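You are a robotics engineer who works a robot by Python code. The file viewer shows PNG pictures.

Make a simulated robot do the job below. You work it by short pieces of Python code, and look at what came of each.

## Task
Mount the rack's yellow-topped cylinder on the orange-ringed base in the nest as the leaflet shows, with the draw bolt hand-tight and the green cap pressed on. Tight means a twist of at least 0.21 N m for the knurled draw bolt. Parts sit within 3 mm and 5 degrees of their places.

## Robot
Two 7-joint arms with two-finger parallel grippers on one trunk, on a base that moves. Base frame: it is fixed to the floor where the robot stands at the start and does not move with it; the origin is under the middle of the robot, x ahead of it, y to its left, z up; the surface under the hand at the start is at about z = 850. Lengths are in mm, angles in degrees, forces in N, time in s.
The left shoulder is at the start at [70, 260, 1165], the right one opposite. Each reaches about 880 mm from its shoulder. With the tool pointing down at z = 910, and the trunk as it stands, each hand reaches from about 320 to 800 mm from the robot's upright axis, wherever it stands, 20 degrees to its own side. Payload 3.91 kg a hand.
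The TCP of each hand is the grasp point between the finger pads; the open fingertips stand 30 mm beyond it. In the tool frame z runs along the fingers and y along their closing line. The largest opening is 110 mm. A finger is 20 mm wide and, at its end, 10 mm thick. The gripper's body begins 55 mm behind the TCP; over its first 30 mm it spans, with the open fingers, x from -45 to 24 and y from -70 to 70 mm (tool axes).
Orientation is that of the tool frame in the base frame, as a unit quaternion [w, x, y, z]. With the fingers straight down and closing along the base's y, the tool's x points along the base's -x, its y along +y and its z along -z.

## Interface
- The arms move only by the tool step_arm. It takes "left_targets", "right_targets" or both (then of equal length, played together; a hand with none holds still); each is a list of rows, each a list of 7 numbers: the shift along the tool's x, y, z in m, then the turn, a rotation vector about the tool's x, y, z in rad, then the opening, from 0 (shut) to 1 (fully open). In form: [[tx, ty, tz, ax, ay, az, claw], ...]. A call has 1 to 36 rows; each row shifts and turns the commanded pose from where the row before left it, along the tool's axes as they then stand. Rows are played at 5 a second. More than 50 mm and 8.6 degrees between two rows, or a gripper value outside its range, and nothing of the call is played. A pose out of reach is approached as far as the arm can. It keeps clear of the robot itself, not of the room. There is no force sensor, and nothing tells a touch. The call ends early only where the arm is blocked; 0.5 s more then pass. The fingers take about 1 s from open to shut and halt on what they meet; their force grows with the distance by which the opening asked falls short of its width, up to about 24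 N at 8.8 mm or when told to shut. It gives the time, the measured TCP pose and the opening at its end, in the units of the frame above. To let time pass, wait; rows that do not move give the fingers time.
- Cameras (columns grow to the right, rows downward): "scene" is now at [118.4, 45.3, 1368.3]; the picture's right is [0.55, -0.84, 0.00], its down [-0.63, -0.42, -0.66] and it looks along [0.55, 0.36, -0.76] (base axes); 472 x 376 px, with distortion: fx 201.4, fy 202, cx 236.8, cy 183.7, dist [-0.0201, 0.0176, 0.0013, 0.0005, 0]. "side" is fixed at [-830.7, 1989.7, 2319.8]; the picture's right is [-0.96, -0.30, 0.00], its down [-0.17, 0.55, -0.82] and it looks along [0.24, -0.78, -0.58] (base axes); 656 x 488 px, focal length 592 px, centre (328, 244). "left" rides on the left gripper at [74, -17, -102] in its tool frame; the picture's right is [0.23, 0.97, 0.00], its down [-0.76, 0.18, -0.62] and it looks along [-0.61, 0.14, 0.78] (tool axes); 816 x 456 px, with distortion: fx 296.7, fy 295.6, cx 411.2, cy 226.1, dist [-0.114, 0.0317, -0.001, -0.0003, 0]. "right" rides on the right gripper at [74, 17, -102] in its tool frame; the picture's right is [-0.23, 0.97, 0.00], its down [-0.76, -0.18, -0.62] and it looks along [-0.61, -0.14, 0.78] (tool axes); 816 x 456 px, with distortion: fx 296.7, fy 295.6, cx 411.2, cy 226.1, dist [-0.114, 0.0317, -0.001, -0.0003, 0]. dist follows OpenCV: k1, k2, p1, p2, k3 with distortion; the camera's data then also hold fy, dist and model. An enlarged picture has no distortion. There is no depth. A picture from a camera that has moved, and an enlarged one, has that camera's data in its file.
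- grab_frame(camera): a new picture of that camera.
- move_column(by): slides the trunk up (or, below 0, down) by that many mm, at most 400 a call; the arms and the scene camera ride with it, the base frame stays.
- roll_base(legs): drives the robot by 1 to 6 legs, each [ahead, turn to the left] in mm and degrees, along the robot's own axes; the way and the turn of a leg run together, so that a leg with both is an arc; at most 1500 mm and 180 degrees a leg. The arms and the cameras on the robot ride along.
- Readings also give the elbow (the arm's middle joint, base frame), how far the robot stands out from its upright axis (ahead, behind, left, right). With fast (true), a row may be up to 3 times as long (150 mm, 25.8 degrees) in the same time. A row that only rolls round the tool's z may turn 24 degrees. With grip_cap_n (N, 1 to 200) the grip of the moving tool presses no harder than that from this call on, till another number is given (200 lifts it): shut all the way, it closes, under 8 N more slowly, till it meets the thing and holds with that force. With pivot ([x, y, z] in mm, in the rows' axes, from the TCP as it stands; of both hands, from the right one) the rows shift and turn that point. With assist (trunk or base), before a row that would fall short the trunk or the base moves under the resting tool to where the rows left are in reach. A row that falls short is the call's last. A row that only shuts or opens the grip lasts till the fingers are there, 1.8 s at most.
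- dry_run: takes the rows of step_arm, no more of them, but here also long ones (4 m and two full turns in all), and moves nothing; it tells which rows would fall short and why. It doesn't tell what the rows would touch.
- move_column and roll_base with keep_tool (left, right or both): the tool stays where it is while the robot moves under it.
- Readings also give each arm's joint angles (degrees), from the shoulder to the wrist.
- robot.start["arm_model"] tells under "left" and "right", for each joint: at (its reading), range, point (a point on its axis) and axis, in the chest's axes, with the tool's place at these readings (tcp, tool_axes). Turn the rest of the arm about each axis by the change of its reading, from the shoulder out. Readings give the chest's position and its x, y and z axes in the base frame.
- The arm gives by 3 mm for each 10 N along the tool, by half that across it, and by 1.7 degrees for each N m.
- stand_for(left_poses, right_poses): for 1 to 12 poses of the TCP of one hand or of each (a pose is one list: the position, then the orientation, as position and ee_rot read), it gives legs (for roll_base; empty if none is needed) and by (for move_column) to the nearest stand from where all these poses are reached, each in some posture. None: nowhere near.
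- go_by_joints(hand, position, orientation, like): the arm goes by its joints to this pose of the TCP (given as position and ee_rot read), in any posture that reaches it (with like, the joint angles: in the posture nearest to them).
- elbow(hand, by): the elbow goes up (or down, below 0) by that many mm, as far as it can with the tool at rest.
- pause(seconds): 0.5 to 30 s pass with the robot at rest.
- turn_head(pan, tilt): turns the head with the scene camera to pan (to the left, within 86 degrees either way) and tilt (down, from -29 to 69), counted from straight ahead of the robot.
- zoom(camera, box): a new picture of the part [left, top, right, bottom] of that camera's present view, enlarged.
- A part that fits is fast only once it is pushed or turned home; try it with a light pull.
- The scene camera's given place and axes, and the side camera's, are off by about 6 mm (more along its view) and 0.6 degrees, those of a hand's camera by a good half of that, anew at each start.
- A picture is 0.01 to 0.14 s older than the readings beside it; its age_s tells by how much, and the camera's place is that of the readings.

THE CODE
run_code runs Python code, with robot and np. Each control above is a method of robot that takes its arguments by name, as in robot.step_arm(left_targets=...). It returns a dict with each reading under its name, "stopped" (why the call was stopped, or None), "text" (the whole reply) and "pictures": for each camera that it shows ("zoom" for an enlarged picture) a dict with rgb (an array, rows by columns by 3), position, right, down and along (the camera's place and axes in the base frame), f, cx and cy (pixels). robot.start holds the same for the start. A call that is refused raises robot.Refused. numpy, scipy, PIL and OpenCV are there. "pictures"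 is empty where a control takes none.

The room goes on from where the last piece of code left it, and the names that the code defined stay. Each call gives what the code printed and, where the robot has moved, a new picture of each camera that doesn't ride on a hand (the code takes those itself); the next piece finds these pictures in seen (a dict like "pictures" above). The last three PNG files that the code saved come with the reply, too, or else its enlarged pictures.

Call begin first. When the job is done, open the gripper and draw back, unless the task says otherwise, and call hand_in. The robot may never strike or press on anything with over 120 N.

Request:
begin()

```text
The code runs in /workdir/runs/start0.
time_s: 0.0
left_position: [362.5, 520.2, 1149.1]
left_ee_rot: [-0.001, -0.001, 1.0, 0.0]
left_finger_gap: 109.8
left_joint angles: [-2.4, 132.3, 8.0, 111.0, -76.1, 40.5, 120.2]
left_elbow: [109.9, 534.8, 1418.0]
right_position: [451.8, 59.5, 1192.9]
right_ee_rot: [0.0, 0.0, 1.0, 0.0]
right_finger_gap: 110.1
right_joint angles: [146.3, -11.4, -118.1, 81.5, -55.6, 60.1, -172.1]
right_elbow: [285.4, -159.1, 1460.9]
trunk travel left (down, up): [-675.0, 265.0]
robot x, y, heading: [0.6, 1.0, 0.1]
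stands out: [499.0, 284.0, 619.0, 327.0]
chest position: [-0.5, -0.9, 1165.3]
chest axes: [[1.0, 0.0, -0.0001], [0.0, 1.0, -0.0003], [0.0001, 0.0003, 1.0]]
head pan, tilt: [33.4, 49.0]
at 0 s; pictures: scene, side
```

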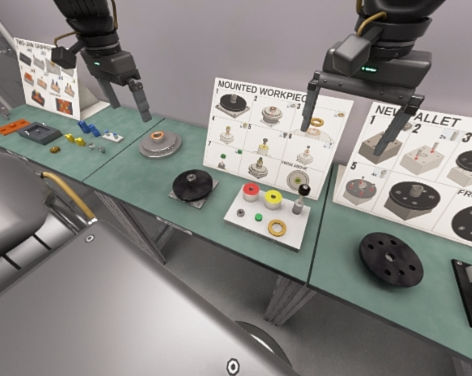

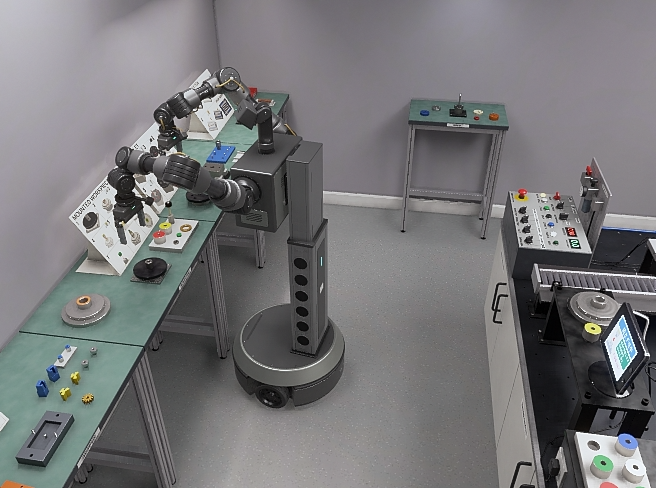

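```python
from PIL import Image
import cv2
def save(p,name):
    Image.fromarray(p['rgb'] if isinstance(p,dict) else p).save(name)
r=robot.zoom(camera='scene',box=[195,70,360,205]); z=r['pictures']['zoom']; save(z,'a.png'); print({k:v for k,v in z.items() if k!='rgb'}, z['rgb'].shape)
r=robot.zoom(camera='scene',box=[125,115,325,265]); z=r['pictures']['zoom']; save(z,'b.png')
r=robot.grab_frame(camera='left'); save(r['pictures']['left'],'c.png'); print(r['text'])
print(robot.start['arm_model'])
```

```text
{'position': array([ 118.4,   45.3, 1368.3]), 'right': array([ 5.501e-01, -8.351e-01,  2.000e-04]), 'down': array([-0.6308, -0.4157, -0.6552]), 'along': array([ 0.5472,  0.3604, -0.7554]), 'f': 559.2, 'cx': 122.3, 'cy': 317.2, 'age_s': 0.083} (376, 472, 3)
taken
{'left': {'at': [-2.38, 132.26, 7.99, 110.99, -76.06, 40.5, 120.16], 'range': [[-66.0, 170.0], [-23.0, 147.0], [-147.0, 147.0], [2.0, 144.0], [-84.0, 84.0], [-115.0, 115.0], [-172.0, 172.0]], 'point': [[69.9, 187.5, 0.1], [69.9, 259.8, 0.2], [73.0, 343.8, 76.4], [111.2, 536.9, 256.4], [336.0, 475.6, 234.0], [361.3, 519.1, 175.1], [361.3, 519.1, 120.1]], 'axis': [[0.0, -1.0, -0.0003], [0.9991, 0.0, -0.0413], [-0.0278, -0.74, -0.6721], [0.1085, 0.6661, -0.7379], [-0.3819, -0.6574, -0.6496], [-0.8647, 0.5024, -0.0001], [-0.0002, -0.0001, 1.0]], 'slides': [False, False, False, False, False, False, False], 'tcp': [361.4, 519.2, -14.9], 'tool_axes': [[-1.0, -0.0001, -0.0002], [-0.0001, 1.0, 0.0001], [0.0002, 0.0001, -1.0]]}, 'right': {'at': [146.31, -11.43, -118.08, 81.54, -55.58, 60.06, -172.09], 'range': [[-66.0, 170.0], [-23.0, 147.0], [-147.0, 147.0], [2.0, 144.0], [-84.0, 84.0], [-115.0, 115.0], [-172.0, 172.0]], 'point': [[69.9, -188.1, 0.0], [69.9, -260.5, 0.0], [131.6, -238.0, 92.6], [284.7, -158.7, 296.1],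 [386.3, 48.7, 257.5], [452.8, 57.9, 218.8], [452.8, 57.9, 163.8]], 'axis': [[0.0, -1.0, -0.0003], [0.8321, 0.0001, -0.5546], [0.5436, 0.1979, 0.8157], [-0.7859, 0.4613, 0.4118], [0.4943, 0.0685, 0.8666], [-0.1377, 0.9905, 0.0003], [0.0001, 0.0003, -1.0]], 'slides': [False, False, False, False, False, False, False], 'tcp': [452.8, 58.0, 28.8], 'tool_axes': [[-1.0, -0.0001, -0.0001], [-0.0001, 1.0, 0.0003], [0.0001, 0.0003, -1.0]]}}
at 0 s; pictures: a.png, b.png, c.png
```

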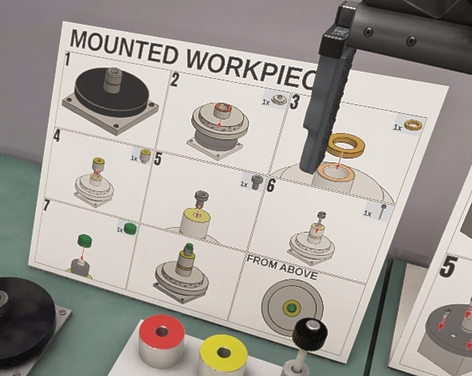

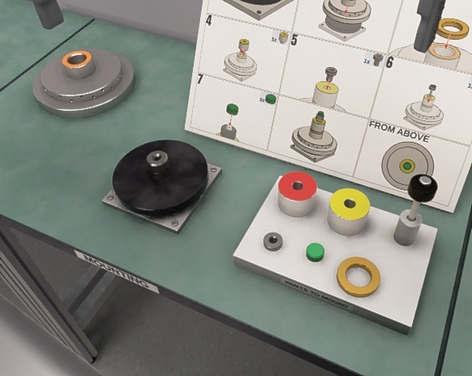

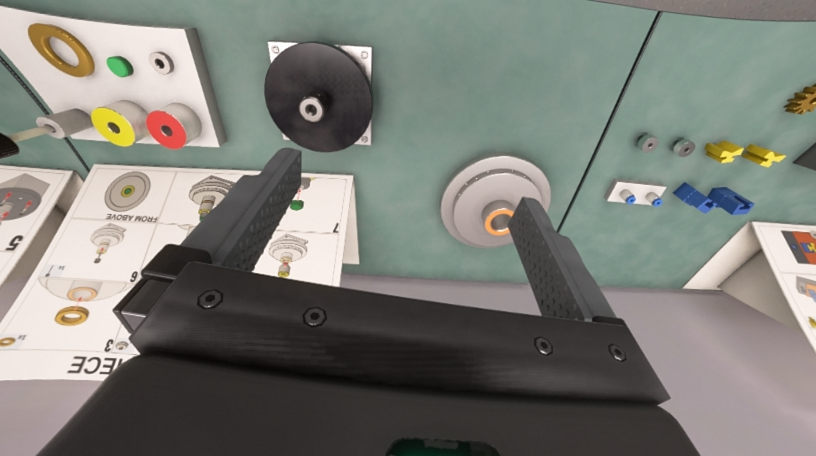

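```python
def zoom(cam,box,name=None):
    z=robot.zoom(camera=cam,box=[float(b) for b in box])['pictures']['zoom']
    if name: save(z,name)
    return z
def up(z,s=2):
    im=z['rgb'] if isinstance(z,dict) else z
    return cv2.resize(im,None,fx=s,fy=s,interpolation=cv2.INTER_CUBIC)
save(up(zoom('scene',[208,85,295,154])),'a.png')
save(up(zoom('scene',[265,95,352,164])),'b.png')
save(up(zoom('scene',[200,125,320,205])),'c.png')
```

```text
at 0 s; pictures: a.png, b.png, c.png
```

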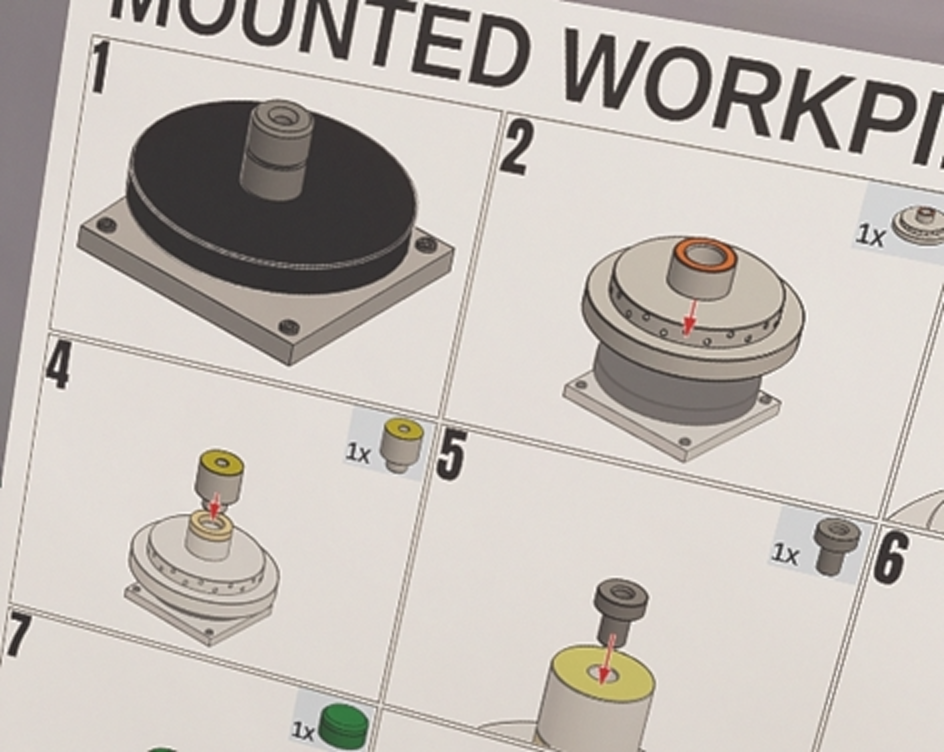

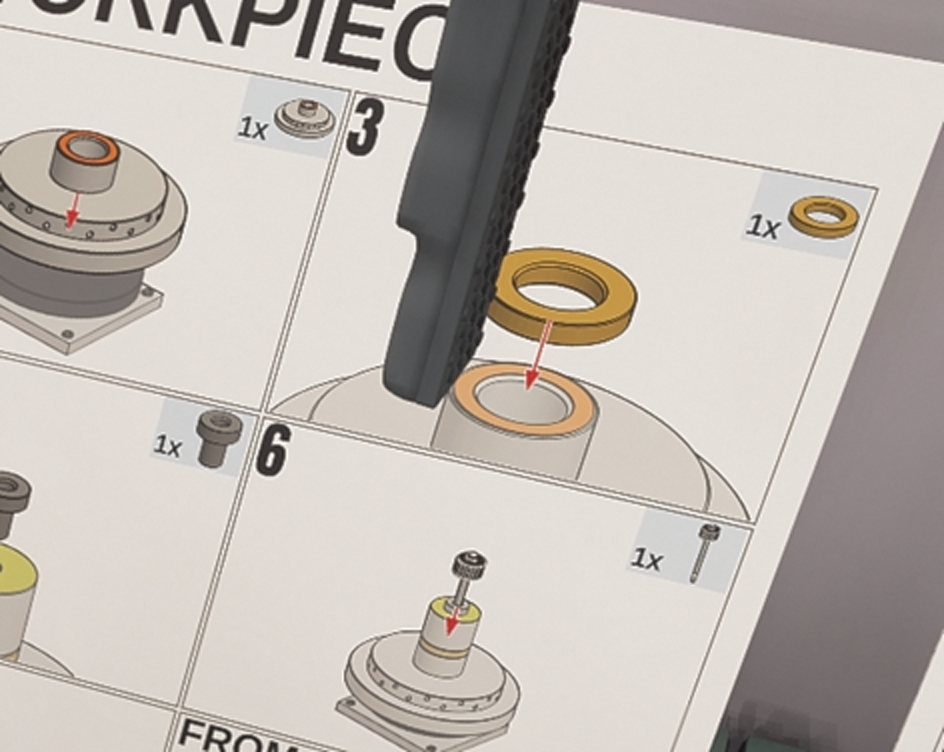

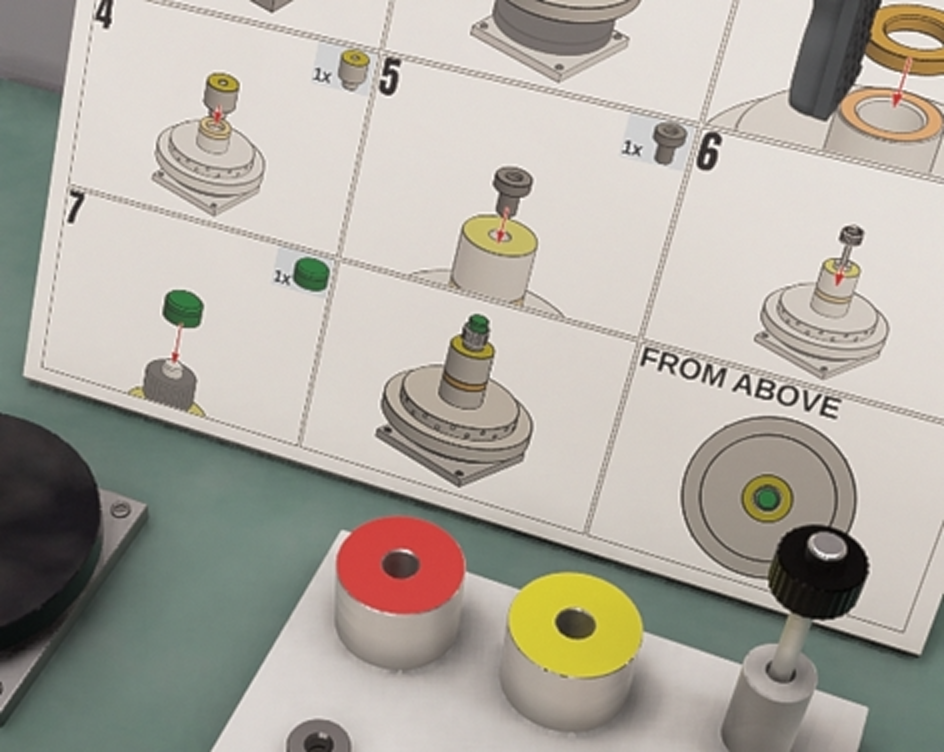

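```python
from scipy.spatial.transform import Rotation as Rot
np.set_printoptions(precision=2,suppress=True,linewidth=160)
def q2R(q): return Rot.from_quat([q[1],q[2],q[3],q[0]]).as_matrix()
def R2q(R):
    x,y,z,w=Rot.from_matrix(R).as_quat(); return [w,x,y,z]
def camR(p): return np.array([p['right'],p['down'],p['along']],float).T
def ray(p,u,v):
    if 'dist' in p and p['dist'] is not None:
        K=np.array([[p['f'],0,p['cx']],[0,p.get('fy',p['f']),p['cy']],[0,0,1]])
        x,y=cv2.undistortPointsIter(np.array([[[u,v]]],float),K,np.array(p['dist'],float),None,None,(3,100,1e-9)).ravel()
    else: x,y=(u-p['cx'])/p['f'],(v-p['cy'])/p['f']
    d=camR(p)@np.array([x,y,1]); return np.array(p['position'],float),d/np.linalg.norm(d)
def onz(p,u,v,z):
    o,d=ray(p,u,v); return o+d*(z-o[2])/d[2]
def proj(p,X):
    X=np.atleast_2d(X); c=(X-np.array(p['position']))@camR(p)
    if 'dist' in p and p['dist'] is not None:
        K=np.array([[p['f'],0,p['cx']],[0,p.get('fy',p['f']),p['cy']],[0,0,1]])
        return cv2.projectPoints(c.reshape(-1,1,3),np.zeros(3),np.zeros(3),K,np.array(p['dist'],float))[0].reshape(-1,2)
    return np.c_[c[:,0]/c[:,2]*p['f']+p['cx'],c[:,1]/c[:,2]*p['f']+p['cy']]
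def tri(rays):
    A=np.zeros((3,3));b=np.zeros(3)
    for o,d in rays:
        M=np.eye(3)-np.outer(d,d);A+=M;b+=M@o
    X=np.linalg.solve(A,b)
    return X,[float(np.linalg.norm(np.cross(X-o,d))) for o,d in rays]
S=robot.grab_frame(camera='scene')['pictures']['scene']
rL=robot.grab_frame(camera='left'); L=rL['pictures']['left']
print({k:v for k,v in rL.items() if k!='pictures'})
print({k:v for k,v in L.items() if k!='rgb'})
pts={'nestpin':((191,181),(311,107)),'basetop':((157,135),(501,221)),'red':((251,189),(166,130)),'yellow':((273,196),(113,127)),'bush':((240,212),(160,62)),'cap':((258,217),(119,66)),'ring':((277,227),(61,50))}
for k,(a,b) in pts.items(): print(k,*tri([ray(S,*a),ray(L,*b)]))
save(zoom('left',[420,140,580,260]),'a.png')
save(zoom('left',[240,30,400,165]),'b.png')
save(zoom('left',[0,0,240,170]),'c.png')
```

```text
{'stopped': None, 'text': 'taken', 'taken': ''}
{'position': array([ 288.1,  502.2, 1251.5]), 'right': array([-0.23,  0.97,  0.  ]), 'down': array([0.76, 0.18, 0.62]), 'along': array([ 0.61,  0.14, -0.78]), 'f': 296.7, 'cx': 411.2, 'cy': 226.1, 'fy': 295.6, 'dist': array([-0.11,  0.03, -0.  , -0.  ,  0.  ]), 'model': 'radial', 'age_s': 0.077}
nestpin [409.96 408.73 881.46] [9.722758129375494, 9.722758129375505]
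basetop [530.08 710.76 871.24] [8.660542327052502, 8.660542327052417]
red [474.6  223.66 895.34] [6.178982382054243, 6.178982382054194]
yellow [484.28 154.71 898.09] [5.250581259034062, 5.250581259034098]
bush [400.58 215.94 867.12] [4.989119061027149, 4.989119061027245]
cap [415.41 163.3  867.15] [5.397545728688931, 5.3975457286889785]
ring [414.27 103.2  867.74] [3.780229466657213, 3.780229466657142]
at 0 s; pictures: a.png, b.png, c.png
```

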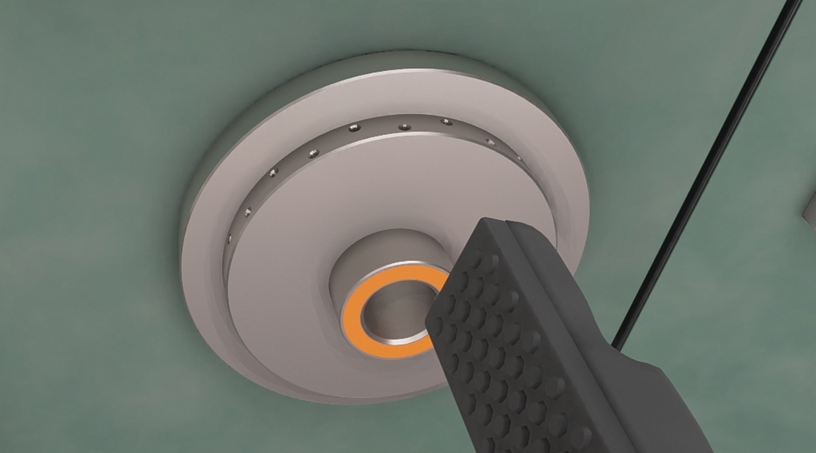

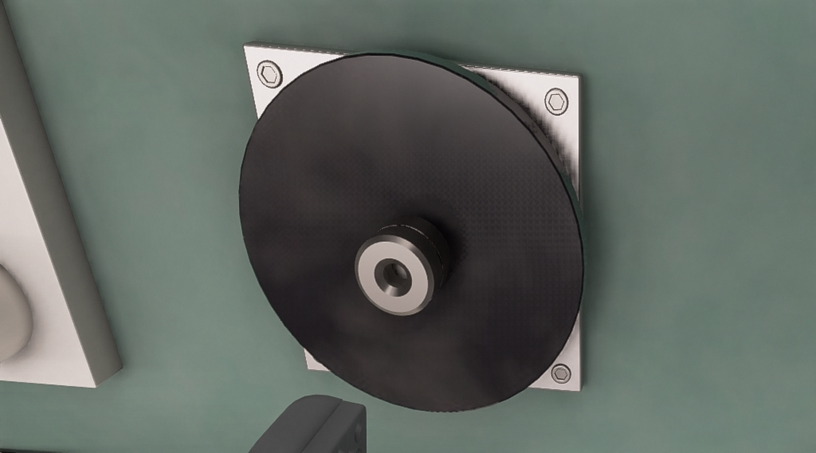

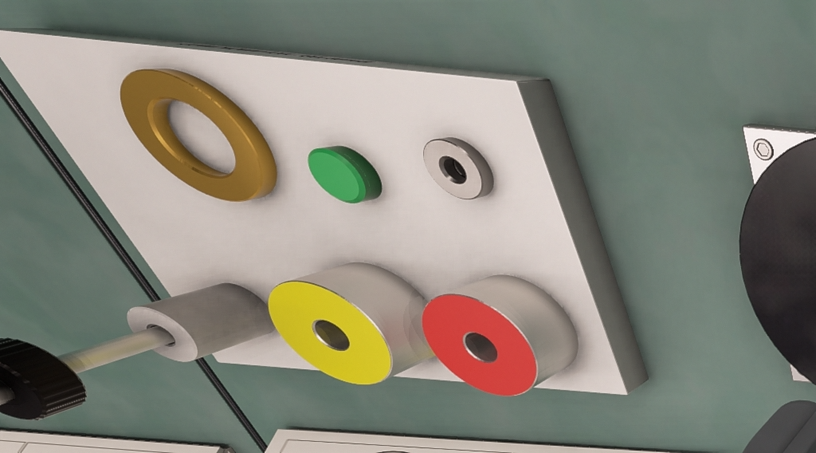

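```python
import time, pickle
last=dict(robot.start)
GR={'left':1.0,'right':1.0}
def upd(r):
    global last
    for k,v in r.items():
        if k!='pictures': last[k]=v
    if r.get('stopped'): print('STOPPED:',r['stopped'])
    return r
def pose(h): return np.array(last[h+'_position'],float),q2R(last[h+'_ee_rot'])
R0=np.diag([-1.,1,-1])
def Rz(a): return Rot.from_euler('z',a,degrees=True).as_matrix()
def Rx(a): return Rot.from_euler('x',a,degrees=True).as_matrix()
def Ry(a): return Rot.from_euler('y',a,degrees=True).as_matrix()
def down(yaw): return Rz(yaw)@R0
CMD={h:pose(h) for h in ('left','right')}
def mkrows(p0,Ra,p1,Rb,g,step=30,rstep=7,nmin=1):
    rv=Rot.from_matrix(Ra.T@Rb).as_rotvec(); ang=np.degrees(np.linalg.norm(rv))
    n=max(nmin,int(np.ceil(np.linalg.norm(p1-p0)/step)),int(np.ceil(ang/rstep)))
    rows=[];R=Ra
    for i in range(n):
        t=R.T@(p1-p0)/n/1000
        rows.append([float(x) for x in (*t,*(rv/n),g)]); R=R@Rot.from_rotvec(rv/n).as_matrix()
    return rows
def stat(h):
    p,R=pose(h); pc,Rc=CMD[h]
    e=np.degrees(Rot.from_matrix(R@Rc.T).as_rotvec())
    print(h,'pos',p,'meas-cmd',p-pc,'roterr',e,'yaw %.1f'%np.degrees(np.arctan2(-R[1,0],-R[0,0])),'gap',last[h+'_finger_gap'],'j',np.array(last[h+'_joint angles']),'t',last['time_s'])
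def move(h,p=None,R=None,g=None,step=30,rstep=7,nmin=1,quiet=False,**kw):
    p0,Ra=CMD[h]
    p=p0 if p is None else np.array(p,float); R=Ra if R is None else R
    if g is not None: GR[h]=g
    rows=mkrows(p0,Ra,p,R,GR[h],step,rstep,nmin)
    for i in range(0,len(rows),36):
        r=upd(robot.step_arm(**{h+'_targets':rows[i:i+36]},**kw))
        if r.get('stopped'):
            print(r['text']); CMD[h]=pose(h); stat(h); return r
    CMD[h]=(p,R)
    if not quiet: stat(h)
    return r
def dry(h,p,R):
    p0,Ra=CMD[h]
    r=robot.dry_run(**{h+'_targets':mkrows(p0,Ra,np.array(p,float),R,GR[h],60,15)}); print(r['text']); return r
print(last.keys())
print(L['right'].tolist(),L['down'].tolist(),L['along'].tolist(),L['position'].tolist(),L['dist'].tolist())
print(last['left_ee_rot'],last['left_position'])
for nm,uv in {'leafBL':(203,166),'leafBR':(321,201)}.items(): print(nm,onz(S,*uv,850))
print('leaf TR',tri([ray(S,215,78),ray(L,345,262)]))
dry('left',[400,420,1100],down(0))
r=move('left',[400,420,1100],down(0)); print(r['text'])
save(robot.grab_frame(camera='left')['pictures']['left'],'a.png')
```

```text
dict_keys(['stopped', 'text', 'time_s', 'left_position', 'left_ee_rot', 'left_finger_gap', 'left_joint angles', 'left_elbow', 'right_position', 'right_ee_rot', 'right_finger_gap', 'right_joint angles', 'right_elbow', 'trunk travel left (down, up)', 'robot x, y, heading', 'stands out', 'chest position', 'chest axes', 'head pan, tilt', 'pictures', 'arm_model'])
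[-0.2266, 0.974, 0.0001] [0.761, 0.177, 0.6241] [0.6079, 0.1415, -0.7813] [288.1, 502.2, 1251.5] [-0.114, 0.0317, -0.001, -0.0003, 0.0]
[-0.001, -0.001, 1.0, 0.0] [362.5, 520.2, 1149.1]
leafBL [497.24 444.24 850.  ]
leafBR [580.67  29.27 850.  ]
leaf TR (array([ 560.12,  462.72, 1080.81]), [65.45386035026978, 65.45386035026962])
every row is in reach
left pos [ 397.4  417.  1098.2] meas-cmd [-2.6 -3.  -1.8] roterr [0.11 0.23 0.11] yaw 0.1 gap 109.8 j [-16.4 135.5  21.7 122.3 -62.9  34.8 146.5] t 1.4
time_s: 1.4
left_position: [397.4, 417.0, 1098.2]
left_ee_rot: [-0.002, -0.001, 1.0, 0.001]
left_finger_gap: 109.8
left_joint angles: [-16.4, 135.5, 21.7, 122.3, -62.9, 34.8, 146.5]
left_elbow: [176.0, 517.9, 1420.1]
right_position: [452.2, 59.6, 1192.7]
right_ee_rot: [0.0, 0.0, 1.0, 0.0]
right_finger_gap: 110.1
right_joint angles: [146.4, -11.5, -118.2, 81.4, -55.6, 60.2, -172.2]
right_elbow: [285.4, -159.1, 1460.9]
left joints allow a turn about the tool's z of: [320.0, -20.0]
trunk travel left (down, up): [-675.0, 265.0]
robot x, y, heading: [0.6, 1.0, 0.1]
stands out: [500.0, 284.0, 600.0, 327.0]
chest position: [-0.3, -1.1, 1164.9]
chest axes: [[1.0, 0.0, -0.0003], [0.0, 1.0, 0.0], [0.0003, 0.0, 1.0]]
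head pan, tilt: [33.4, 49.0]
at 1 s; pictures: scene, side, a.png
```

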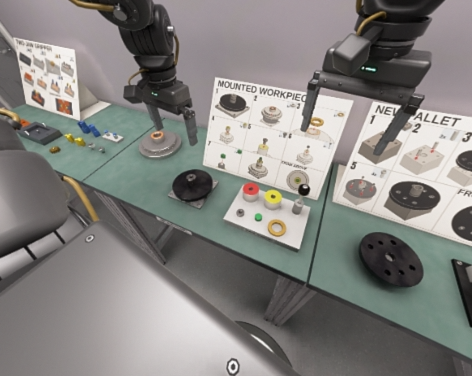

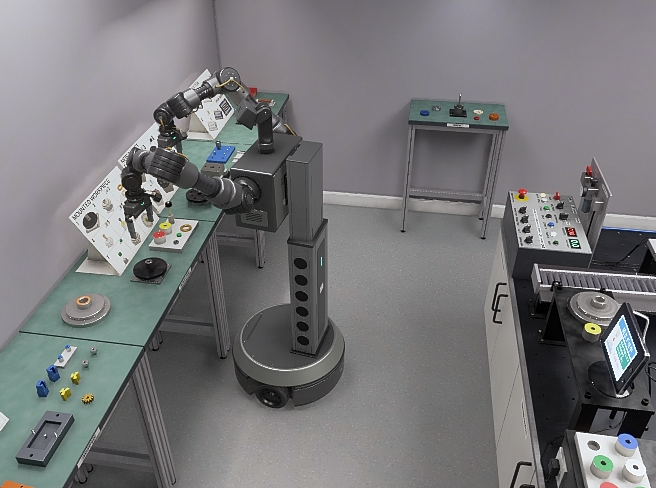

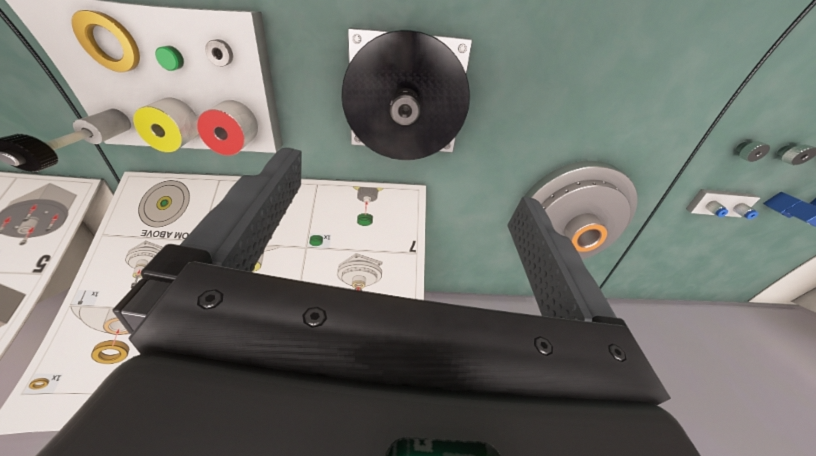

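```python
T={'nest':[412,405,890],'base':[525,705,890],'red':[474,222,897],'yellow':[484,155,898],'bush':[400,215,868],'cap':[415,163,868],'ring':[414,103,868]}
RAD={'nest':95,'base':110,'red':45,'yellow':45,'bush':35,'cap':35,'ring':50}
VIEWS=[]
def zoom_at(cam,F,X,rad):
    X=np.array(X,float); c=(X-F['position'])@camR(F)
    if c[2]<20: return None
    u,v=proj(F,X)[0]; H,W=F['rgb'].shape[:2]
    if not(10<u<W-10 and 10<v<H-10) or np.hypot(c[0],c[1])/c[2]>1.9: return None
    hh=max(H/12,rad*F['f']/c[2]); hw=hh*W/H
    hh=min(hh,H/2-1);hw=min(hw,W/2-1)
    u=np.clip(u,hw,W-hw);v=np.clip(v,hh,H-hh)
    return zoom(cam,[u-hw,v-hh,u+hw,v+hh])
def view(h='left',keys=None):
    F=robot.grab_frame(camera=h)['pictures'][h]
    V={'h':h,'F':F,'tcp':pose(h),'cmd':CMD[h],'j':list(last[h+'_joint angles']),'Z':{}}
    for k in (T if keys is None else keys):
        z=zoom_at(h,F,T[k],RAD[k])
        if z is not None: V['Z'][k]=z
    VIEWS.append(V); return V
def mosaic(ims,cols=2,s=1.0):
    ims=[(i['rgb'] if isinstance(i,dict) else i) for i in ims]
    H=max(i.shape[0] for i in ims);W=max(i.shape[1] for i in ims)
    rows=(len(ims)+cols-1)//cols; M=np.zeros((rows*H,cols*W,3),np.uint8)
    for n,i in enumerate(ims): M[(n//cols)*H:(n//cols)*H+i.shape[0],(n%cols)*W:(n%cols)*W+i.shape[1]]=i
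    return cv2.resize(M,None,fx=s,fy=s,interpolation=cv2.INTER_AREA) if s!=1 else M
view()
for p,y in [([400,420,1020],0),([380,330,1020],-30),([390,420,1050],-70),([400,480,1050],-30)]:
    r=move('left',p,down(y)); 
    if r.get('stopped'): break
    view()
save(mosaic([v['F'] for v in VIEWS[1:]]),'a.png')
save(mosaic(list(VIEWS[2]['Z'].values()),3,0.6),'b.png')
```

```text
left pos [ 398.5  418.6 1020.2] meas-cmd [-1.5 -1.4  0.2] roterr [0.   0.23 0.11] yaw 0.1 gap 109.8 j [-25.7 131.7  20.3 126.4 -57.6  22.4 150. ] t 2.4
left pos [ 378.5  330.5 1023. ] meas-cmd [-1.5  0.5  3. ] roterr [-0.25 -0.05 -0.02] yaw -30.0 gap 109.8 j [-32.2 137.3  35.1 136.9 -55.6  20.3 140.6] t 3.9
left pos [ 389.9  420.4 1052.8] meas-cmd [-0.1  0.4  2.8] roterr [-0.16 -0.03 -0.37] yaw -70.4 gap 109.8 j [-22.2 129.3  25.4 126.6 -65.   26.8  78.8] t 5.7
left pos [ 398.7  480.6 1051.2] meas-cmd [-1.3  0.6  1.2] roterr [-0.28 -0.16  0.2 ] yaw -29.8 gap 109.8 j [-19.3 125.5  18.  117.8 -68.5  26.8 104.8] t 7.3
at 7 s; pictures: scene, side, a.png, b.png
```

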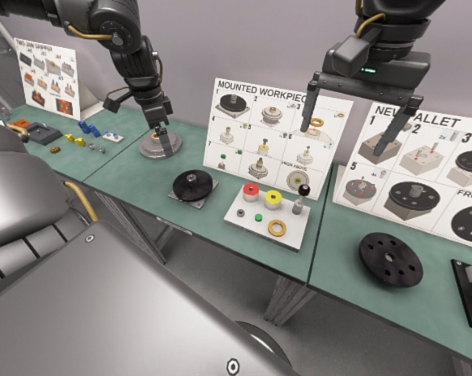

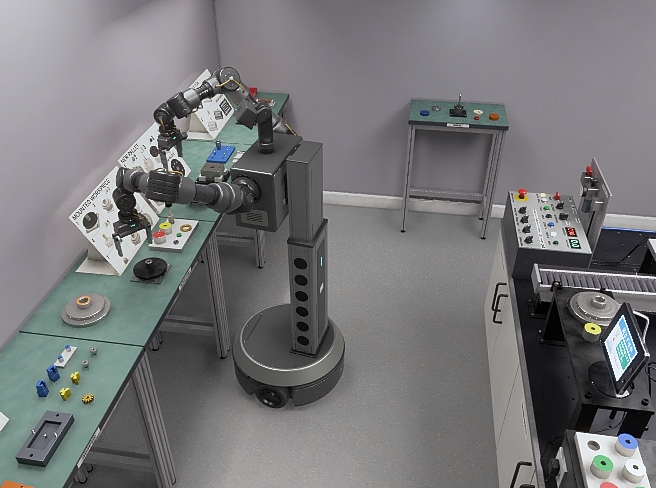

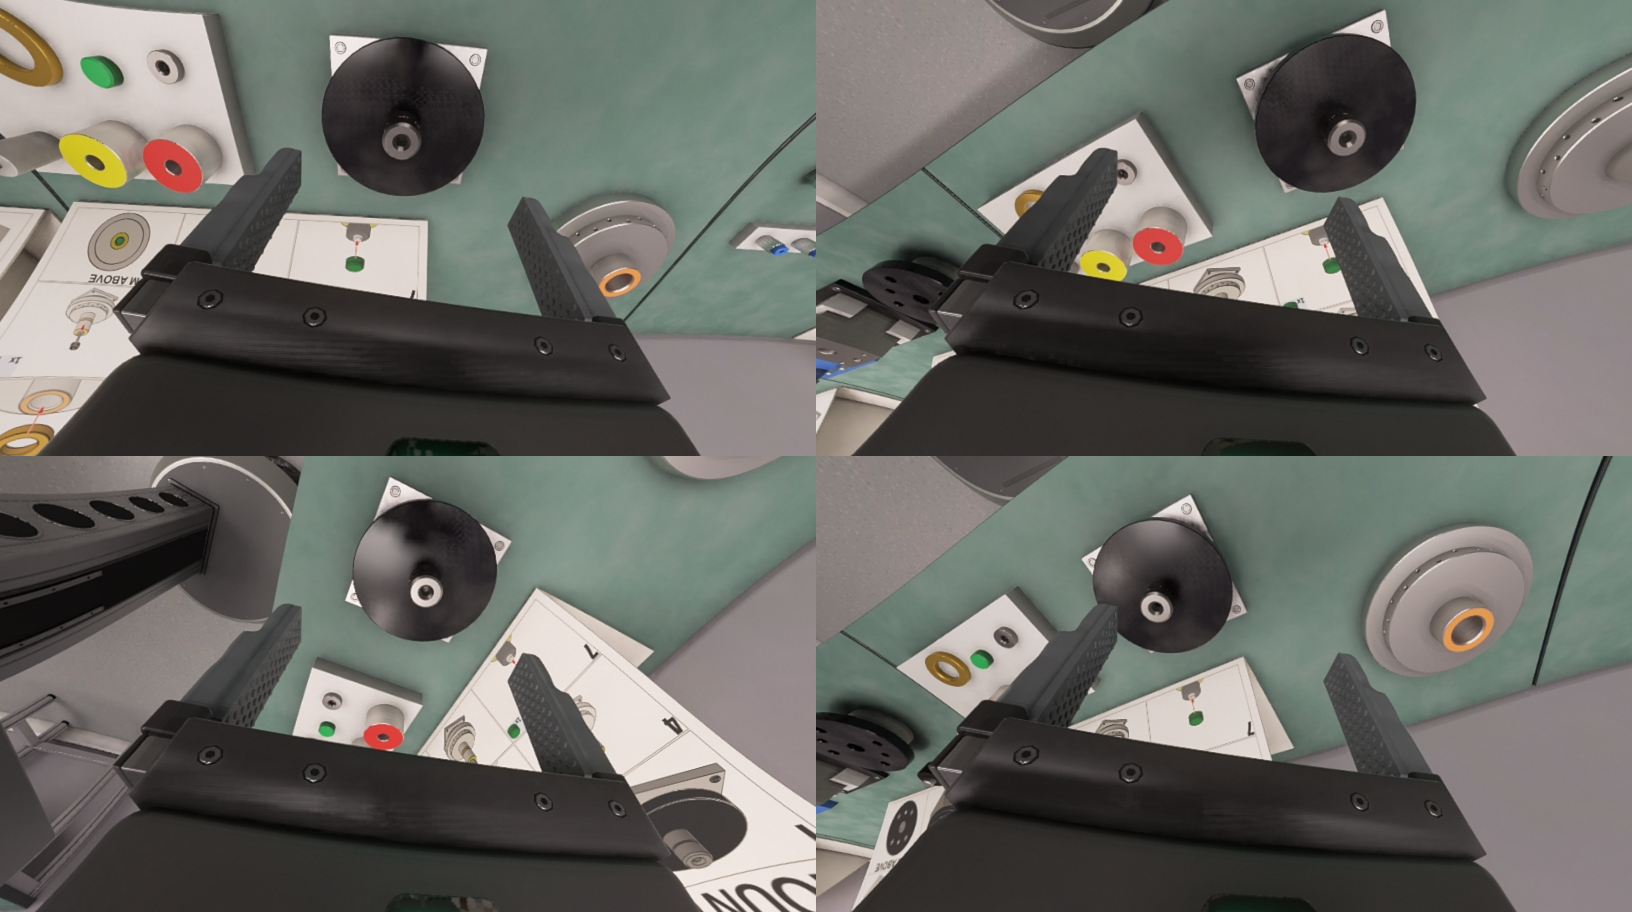

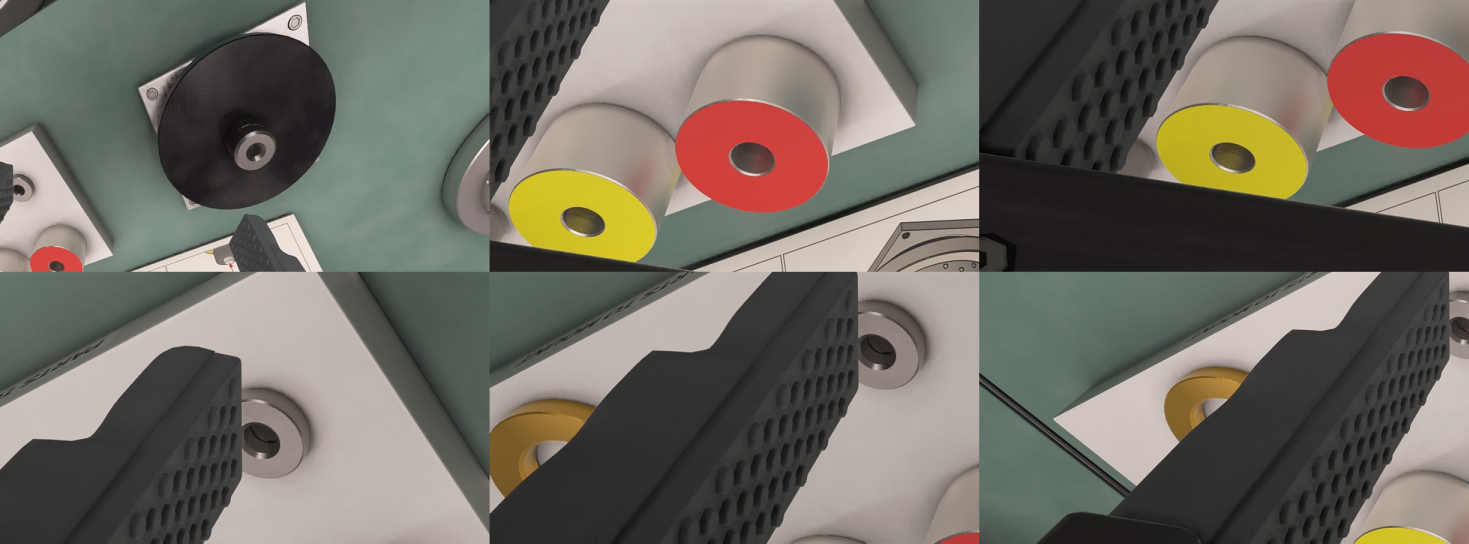

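```python
dry('right',[380,-220,1200],down(0))
dry('right',[380,-220,1200],down(30))
dry('left',[380,200,1060],down(0))
dry('left',[414,103,880],down(0))
dry('left',[525,705,890],down(0))
```

```text
right hand would fall short: row 5 (row 5: joint 1, 3, 7 at its end (1 is at the shoulder); short by 36.0 mm and 0.0 degrees; the last pose is in reach with the trunk moved by -50.0 mm; with assist the robot looks for a place from which the rows are in reach)
right hand would fall short: row 3, 4, 5 (row 3: joint 3, 7 at its end (1 is at the shoulder); short by 26.0 mm and 3.0 degrees; another posture of the arm reaches the last pose; with assist the robot looks for a place from which the rows are in reach)
left hand would fall short: row 4, 5 (row 4: joint 2, 7 at its end (1 is at the shoulder); short by 15.0 mm and 2.0 degrees; another posture of the arm reaches the last pose; with assist the robot looks for a place from which the rows are in reach)
left hand would fall short: row 5, 6, 7 (row 5: joint 2, 7 at its end (1 is at the shoulder); short by 31.0 mm and 2.0 degrees; the last pose is in reach with the trunk moved by 50.0 mm; with assist the robot looks for a place from which the rows are in reach)
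every row is in reach
at 7 s; pictures: scene, side
```

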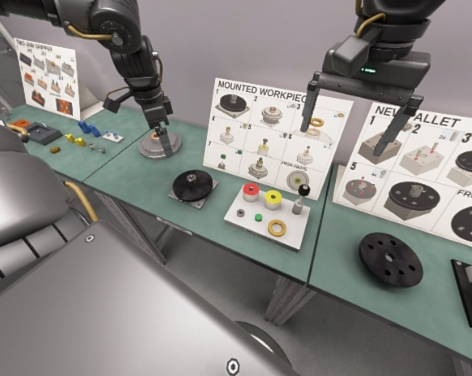

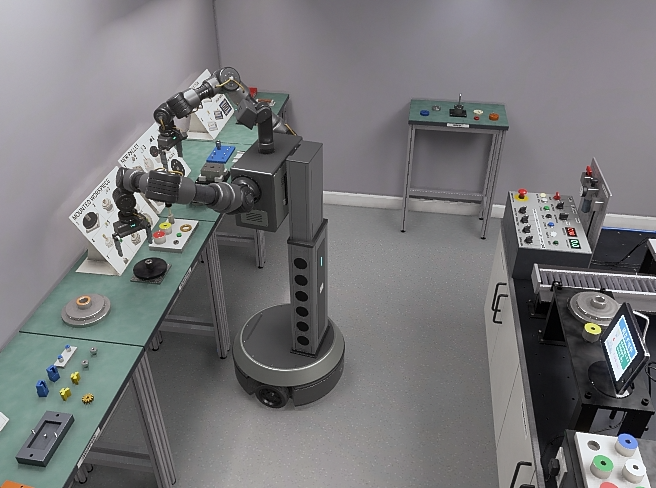

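```python
from scipy.optimize import least_squares
AM=robot.start['arm_model']
def fk(h,j,allp=False):
    m=AM[h]; R=np.eye(3);t=np.zeros(3);P=[]
    for i in range(7):
        a=np.array(m['axis'][i]);a=a/np.linalg.norm(a);p=np.array(m['point'][i])
        P.append(R@p+t)
        Ri=Rot.from_rotvec(a*np.radians(j[i]-m['at'][i])).as_matrix()
        t=R@(p-Ri@p)+t;R=R@Ri
    out=(R@np.array(m['tcp'])+t,R@np.array(m['tool_axes']).T)
    return (*out,np.array(P)) if allp else out
for V in VIEWS:
    p,R=fk('left',V['j']); print(p+[0,0,1165]-V['cmd'][0], V['tcp'][0]-V['cmd'][0], np.degrees(Rot.from_matrix(R@V['cmd'][1].T).as_rotvec()),np.degrees(Rot.from_matrix(V['tcp'][1]@V['cmd'][1].T).as_rotvec()))
def ik(h,p,R,j0,cz=1165,w=0.02):
    rg=np.array(AM[h]['range'],float); mid=rg.mean(1); half=(rg[:,1]-rg[:,0])/2
    def f(j):
        pp,RR=fk(h,j)
        return np.r_[pp+[0,0,cz]-p,200*Rot.from_matrix(RR@R.T).as_rotvec(),0.5*((j-mid)/half)**4]
    s=least_squares(f,np.clip(j0,rg[:,0]+1,rg[:,1]-1),bounds=(rg[:,0],rg[:,1]),max_nfev=60)
    return s.x,np.linalg.norm(s.fun[:6])
j0=np.array(last['left_joint angles'])
for cz in (1165,1265,1365):
  print('cz',cz)
  for p,y in [([412,405,920],-45),([412,405,1050],-45),([525,705,900],-45),([414,103,895],-45),([484,155,905],-80),([495,90,1120],-80),([400,215,895],-45)]:
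    j,e=ik('left',np.array(p),down(y),j0,cz); print(p,y,j.round(0),round(e,1),(fk('left',j,True)[2][3]+[0,0,cz]).round(0))
```

```text
[-2.06 -2.38  0.27] [-2.6 -3.  -1.8] [0.2  0.09 0.02] [0.11 0.23 0.11]
[-2.03 -1.71  1.85] [-1.5 -1.4  0.2] [-0.06  0.05  0.1 ] [0.   0.23 0.11]
[-2.03 -0.23  3.2 ] [-1.5  0.5  3. ] [-0.2  -0.08  0.03] [-0.25 -0.05 -0.02]
[ 0.07 -1.37  3.4 ] [-0.1  0.4  2.8] [-0.02 -0.   -0.24] [-0.16 -0.03 -0.37]
[-2.07  0.88 -0.19] [-1.3  0.6  1.2] [-0.24 -0.09  0.11] [-0.28 -0.16  0.2 ]
cz 1165
[412, 405, 920] -45 [-46. 130.  26. 125. -53.   7. 107.] 0.0 [ 272.  540. 1321.]
[412, 405, 1050] -45 [-27. 132.  28. 124. -63.  27. 105.] 0.0 [ 214.  530. 1390.]
[525, 705, 900] -45 [-66. 136.  -7.  53. -16.  53.  79.] 0.0 [ 329.  525. 1247.]
[414, 103, 895] -45 [-66. 147.  57. 132. -46.   1. 139.] 86.2 [ 380.  444. 1285.]
[484, 155, 905] -80 [-66. 147.  56. 120. -51.   6.  95.] 59.8 [ 380.  444. 1284.]
[495, 90, 1120] -80 [-60. 147.  88. 114. -73.  25.  99.] 82.1 [ 360.  440. 1331.]
[400, 215, 895] -45 [-66. 147.  54. 133. -57.  -0. 139.] 17.3 [ 380.  445. 1283.]
cz 1265
[412, 405, 920] -45 [-62. 134.  21. 119. -40.  -3. 105.] 0.0 [ 323.  524. 1368.]
[412, 405, 1050] -45 [-41. 130.  27. 125. -56.  12. 107.] 0.0 [ 258.  541. 1437.]
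[525, 705, 900] -45 [-66. 131.  -4.  68. -13.  30.  79.] 47.2 [ 307.  548. 1337.]
[414, 103, 895] -45 [-66. 147.  39. 131. -28.  -7. 128.] 131.5 [ 379.  450. 1377.]
[484, 155, 905] -80 [-66. 147.  38. 121. -31.  -2.  88.] 103.6 [ 379.  450. 1376.]
[495, 90, 1120] -80 [-66. 147.  79. 118. -64.  15. 100.] 79.8 [ 377.  440. 1396.]
[400, 215, 895] -45 [-66. 147.  30. 130. -31.  -9. 125.] 64.9 [ 378.  453. 1373.]
cz 1365
[412, 405, 920] -45 [-66. 146.   0. 116. -10.  -5. 104.] 52.4 [ 368.  473. 1464.]
[412, 405, 1050] -45 [-57. 132.  23. 121. -44.  -1. 105.] 0.0 [ 307.  531. 1485.]
[525, 705, 900] -45 [ 53.  38.  25.  10.  -0. -72. -89.] 2.1 [ 319.  503. 1214.]
[414, 103, 895] -45 [-66. 147.  27. 129. -17.  -9. 120.] 196.9 [ 378.  454. 1472.]
[484, 155, 905] -80 [-66. 147.  26. 121. -18.  -5.  82.] 169.5 [ 378.  455. 1472.]
[495, 90, 1120] -80 [-66. 147.  60. 121. -47.   6.  97.] 97.2 [ 379.  443. 1486.]
[400, 215, 895] -45 [-66. 147.  17. 127. -16. -10. 115.] 137.7 [ 376.  458. 1469.]
at 7 s; pictures: none, as the robot has not moved
```

```python
rng=np.random.default_rng(0)
def allik(h,p,R,cz,n=14):
    rg=np.array(AM[h]['range'],float);out=[]
    for i in range(n):
        j,e=ik(h,np.array(p,float),R,rng.uniform(rg[:,0],rg[:,1])*0.8,cz)
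        if e<0.5 and not any(np.abs(j-o).max()<8 for o in out): out.append(j)
    return out
t0=time.time()
for cz in (1165,1300,1400):
  print('cz',cz)
  for p,y in [([412,405,920],-45),([412,405,1080],-45),([414,103,895],-45),([495,90,1100],-80)]:
    for j in allik('left',p,down(y),cz,10):
        rg=np.array(AM['left']['range'],float)
        print(p,y,j.round(0),'margin',np.minimum(j-rg[:,0],rg[:,1]-j).min().round(0),(fk('left',j,True)[2][3]+[0,0,cz]).round(0))
print(time.time()-t0)
```

```text
cz 1165
[412, 405, 920] -45 [-46. 130.  25. 125. -53.   8. 107.] margin 17.0 [ 273.  539. 1323.]
[412, 405, 920] -45 [ 119.   60. -127.  124.  -73.    6.  105.] margin 11.0 [ 263.  575. 1252.]
[412, 405, 1080] -45 [-23. 134.  28. 122. -64.  31. 104.] margin 13.0 [ 202.  523. 1405.]
[412, 405, 1080] -45 [139. -15. 118. 122.  53.  33. 119.] margin 8.0 [ 325.  187. 1436.]
[412, 405, 1080] -45 [ 149.   53. -136.  121.  -78.   30.  103.] margin 6.0 [ 215.  549. 1364.]
[414, 103, 895] -45 [ 108.   12. -116.  122.  -63.    4.  152.] margin 20.0 [ 432.  313. 1267.]
[495, 90, 1100] -80 [ 133.   10. -118.  100.  -63.   39.   99.] margin 21.0 [ 354.  295. 1414.]
cz 1300
[412, 405, 920] -45 [ 96. -10. 127. 115.  55.  -8. 125.] margin 13.0 [ 446.  218. 1323.]
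[412, 405, 920] -45 [  89.   60. -115.  114.  -67.  -11.   97.] margin 17.0 [ 282.  574. 1283.]
[412, 405, 1080] -45 [ 125.   59. -129.  125.  -74.    9.  106.] margin 10.0 [ 256.  573. 1406.]
[412, 405, 1080] -45 [120. -12. 122. 125.  54.  11. 117.] margin 11.0 [ 402.  205. 1475.]
[412, 405, 1080] -45 [-42. 130.  27. 125. -56.  11. 107.] margin 17.0 [ 261.  541. 1469.]
[414, 103, 895] -45 [  87.   12. -117.  110.  -64.  -12.  141.] margin 20.0 [ 445.  310. 1265.]
[495, 90, 1100] -80 [ 116.   10. -117.  105.  -62.   20.  103.] margin 22.0 [ 414.  300. 1455.]
cz 1400
[412, 405, 920] -45 [ 57.  58. -87. 100. -68. -21.  83.] margin 16.0 [ 263.  562. 1276.]
[412, 405, 920] -45 [   5.    3.   22.  105.    2. -111.  -69.] margin 4.0 [ 134.  292. 1027.]
[412, 405, 920] -45 [ 81. -10. 127. 102.  54. -16. 135.] margin 13.0 [ 440.  218. 1325.]
[412, 405, 920] -45 [  67.   57. -103.  101.  -60.  -18.   86.] margin 24.0 [ 280.  561. 1302.]
[412, 405, 1080] -45 [-58. 133.  22. 121. -43.  -1. 105.] margin 8.0 [ 310.  530. 1517.]
[412, 405, 1080] -45 [ 103.   61. -121.  120.  -70.   -4.  102.] margin 14.0 [ 277.  577. 1430.]
[414, 103, 895] -45 [   6.   -2.  -26.  100.    4. -106.  -23.] margin 9.0 [ 138.  235. 1028.]
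[414, 103, 895] -45 [   9.    2.  -36.   99.   25. -107.  -34.] margin 8.0 [ 155.  256. 1030.]
[414, 103, 895] -45 [  67.   14. -107.   94.  -69.  -24.  124.] margin 15.0 [ 410.  323. 1243.]
[495, 90, 1100] -80 [ 103.   10. -118.  101.  -63.    7.  100.] margin 21.0 [ 441.  296. 1469.]
15.79498815536499
at 7 s; pictures: none, as the robot has not moved
```

```python
r=upd(robot.move_column(by=135)); print(r['text'])
for h in CMD: CMD[h]=(CMD[h][0]+[0,0,135],CMD[h][1])
cz=last['chest position'][2]
def path(h,j1):
    j0=np.array(last[h+'_joint angles'])
    for s in np.linspace(0,1,9):
        p,R,P=fk(h,j0+(j1-j0)*s,True); print((p+[0,0,cz]).round(0),R[:,2].round(2),'elb',(P[3]+[0,0,cz]).round(0))
jl,e=ik('left',np.array([340,520,1250.]),down(-45),[125,59,-129,125,-74,9,106],cz); print(jl,e); path('left',jl)
for j in allik('right',[380,-300,1300],down(0),cz,12): print(j.round(0)); 
```

```text
time_s: 9.5
left_position: [399.3, 481.1, 1184.8]
left_ee_rot: [0.001, 0.261, 0.965, -0.002]
left_finger_gap: 109.8
left_joint angles: [-19.2, 125.9, 17.8, 117.8, -68.1, 26.9, 104.7]
left_elbow: [171.0, 560.4, 1505.6]
right_position: [454.1, 59.1, 1328.3]
right_ee_rot: [0.0, 0.0, 1.0, 0.0]
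right_finger_gap: 110.1
right_joint angles: [146.4, -11.5, -118.3, 81.5, -55.4, 60.2, -172.1]
right_elbow: [284.0, -156.7, 1593.8]
trunk travel left (down, up): [-810.0, 130.0]
robot x, y, heading: [0.6, 1.0, 0.1]
stands out: [500.0, 284.0, 646.0, 327.0]
chest position: [0.3, 0.5, 1300.1]
chest axes: [[1.0, 0.0, -0.0004], [0.0, 1.0, -0.0004], [0.0004, 0.0004, 1.0]]
head pan, tilt: [33.4, 49.0]
[ 164.89   60.82 -147.    122.97  -84.     28.68   92.45] 67.63805182859767
[ 399.  480. 1186.] [ 0. -0. -1.] elb [ 173.  561. 1507.]
[ 349.  533. 1185.] [ 0.07 -0.09 -0.99] elb [  89.  595. 1477.]
[ 320.  538. 1153.] [ 0.13 -0.24 -0.96] elb [  43.  620. 1416.]
[ 323.  507. 1119.] [ 0.14 -0.39 -0.91] elb [  43.  635. 1352.]
[ 344.  460. 1104.] [ 0.1  -0.49 -0.87] elb [  79.  639. 1311.]
[ 368.  420. 1111.] [ 0.03 -0.49 -0.87] elb [ 132.  634. 1309.]
[ 385.  404. 1136.] [-0.01 -0.39 -0.92] elb [ 174.  622. 1348.]
[ 390.  420. 1177.] [ 0.01 -0.21 -0.98] elb [ 183.  604. 1414.]
[ 375.  466. 1234.] [ 0.06  0.01 -1.  ] elb [ 147.  582. 1486.]
[ 155.   41. -124.  126.  -74.   45.  167.]
[-21. 141.  50. 127. -69.  46. 167.]
at 10 s; pictures: scene, side
```

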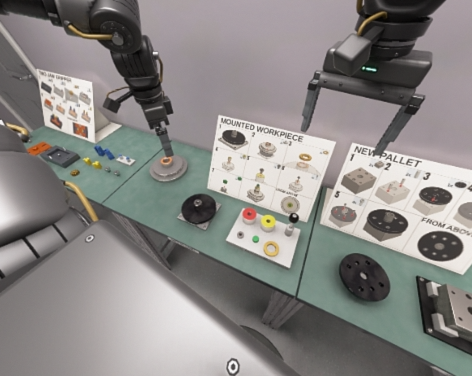

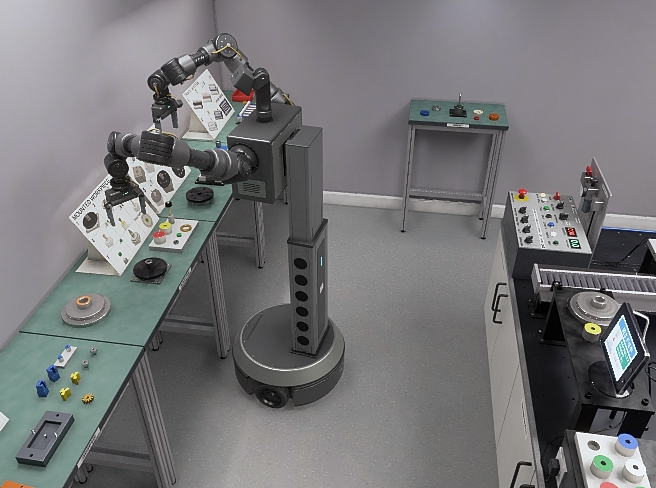

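```python
pl=np.array([400,420,1170.])
jl,e=ik('left',pl,down(-45),[135,56,-129,125,-74,20,106],cz); print(jl,e); path('left',jl)
for y in (0,-30,-60,30):
    jr,e=ik('right',np.array([440,-160,1300.]),down(y),last['right_joint angles'],cz); print(y,jr.round(0),e)
def gbj(h,p,R,like):
    r=upd(robot.go_by_joints(hand=h,position=[float(x) for x in p],orientation=[float(x) for x in R2q(R)],like=[float(x) for x in like]))
    CMD[h]=(np.array(p,float),R); stat(h); return r
r=gbj('left',pl,down(-45),jl); print(r['text'])
```

```text
[ 144.43   58.52 -135.8   124.83  -78.22   22.77  102.75] 0.0015756261948114759
[ 399.  480. 1186.] [ 0. -0. -1.] elb [ 173.  561. 1507.]
[ 352.  528. 1177.] [ 0.07 -0.09 -0.99] elb [  97.  596. 1475.]
[ 325.  532. 1142.] [ 0.11 -0.23 -0.97] elb [  55.  621. 1416.]
[ 326.  501. 1104.] [ 0.12 -0.38 -0.92] elb [  54.  635. 1354.]
[ 344.  452. 1082.] [ 0.08 -0.48 -0.88] elb [  88.  639. 1309.]
[ 366.  405. 1080.] [ 0.01 -0.49 -0.87] elb [ 141.  633. 1298.]
[ 384.  378. 1094.] [-0.04 -0.41 -0.91] elb [ 193.  618. 1326.]
[ 397.  383. 1123.] [-0.05 -0.23 -0.97] elb [ 222.  597. 1386.]
[ 400.  420. 1170.] [-0. -0. -1.] elb [ 214.  571. 1463.]
0 [ 161.    8. -147.  114.  -27.   50. -172.] 0.3899990421301005
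-30 [ 146.   20. -119.  112.  -64.   46. -151.] 0.0014088228583278588
-60 [ 145.   21. -117.  112.  -65.   45. -121.] 0.0007783574239431375
30 [ 165.    4. -147.  120.  -17.   45. -172.] 82.74388796677313
left pos [ 399.9  420.1 1168.6] meas-cmd [-0.1  0.1 -1.4] roterr [ 0.04  0.11 -0.18] yaw -45.2 gap 109.8 j [ 145.8   57.7 -137.9  125.   -76.8   23.   102.8] t 15.4
time_s: 15.4
left_position: [399.9, 420.1, 1168.6]
left_ee_rot: [-0.001, 0.384, 0.923, 0.0]
left_finger_gap: 109.8
left_joint angles: [145.8, 57.7, -137.9, 125.0, -76.8, 23.0, 102.8]
left_elbow: [213.0, 567.8, 1465.1]
right_position: [453.8, 59.4, 1327.9]
right_ee_rot: [0.0, 0.0, 1.0, 0.0]
right_finger_gap: 110.1
right_joint angles: [146.5, -11.5, -118.4, 81.5, -55.2, 60.3, -172.0]
right_elbow: [285.0, -158.1, 1595.8]
trunk travel left (down, up): [-810.0, 130.0]
robot x, y, heading: [0.6, 1.0, 0.1]
stands out: [499.0, 284.0, 651.0, 327.0]
chest position: [-0.1, 0.3, 1300.4]
chest axes: [[1.0, 0.0, 0.0], [0.0, 1.0, -0.0002], [0.0, 0.0002, 1.0]]
head pan, tilt: [33.4, 49.0]
at 15 s; pictures: scene, side
```

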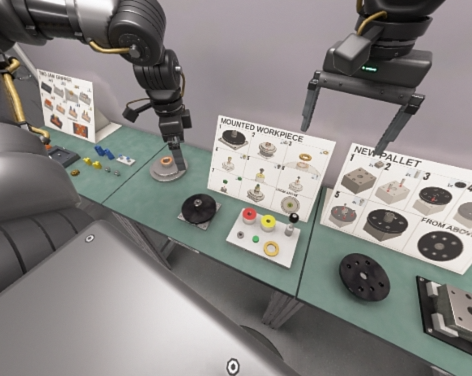

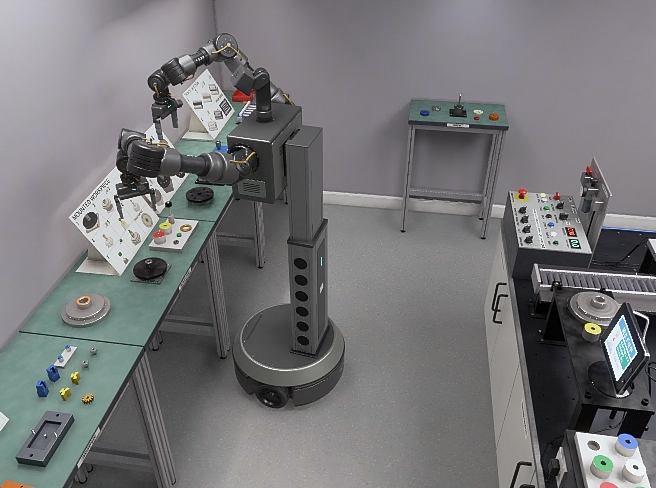

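```python
dry('right',[440,-220,1300],down(-45))
r=move('right',[440,-220,1300],down(-45))
VIEWS.clear() if False else None
T['bolt']=[495,92,980];RAD['bolt']=50
dry('left',[400,250,1100],down(-20))
r=move('left',[400,250,1100],down(-20)); view()
dry('left',[400,150,1100],down(-20))
r=move('left',[400,150,1100],down(-20)); view()
save(mosaic([v['F'] for v in VIEWS[-2:]]),'a.png')
save(mosaic(list(VIEWS[-1]['Z'].values()),3,0.6),'b.png')
```

```text
every row is in reach
right pos [ 437.3 -222.4 1297.7] meas-cmd [-2.7 -2.4 -2.3] roterr [ 0.21 -0.09  0.23] yaw -44.8 gap 110.1 j [ 148.9   27.4 -124.2  115.1  -65.6   44.6 -143.6] t 18.1
every row is in reach
left pos [ 402.6  246.7 1100.4] meas-cmd [ 2.6 -3.3  0.4] roterr [-0.13 -0.09  0.08] yaw -19.9 gap 109.8 j [ 123.9   35.3 -123.2  134.4  -62.6   11.2  163.9] t 20.0
left hand would fall short: row 2 (row 2: joint 5, 7 at its end (1 is at the shoulder); short by 31.0 mm and 0.0 degrees; the last pose is in reach with the trunk moved by 100.0 mm; with assist the robot looks for a place from which the rows are in reach)
left pos [ 404.1  182.3 1101.6] meas-cmd [ 4.1 32.3  1.6] roterr [ 0.08  0.45 -0.28] yaw -20.3 gap 109.8 j [104.6  29.4 -94.4 131.8 -83.5  11.6 172.2] t 21.8
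at 22 s; pictures: scene, side, a.png, b.png
```

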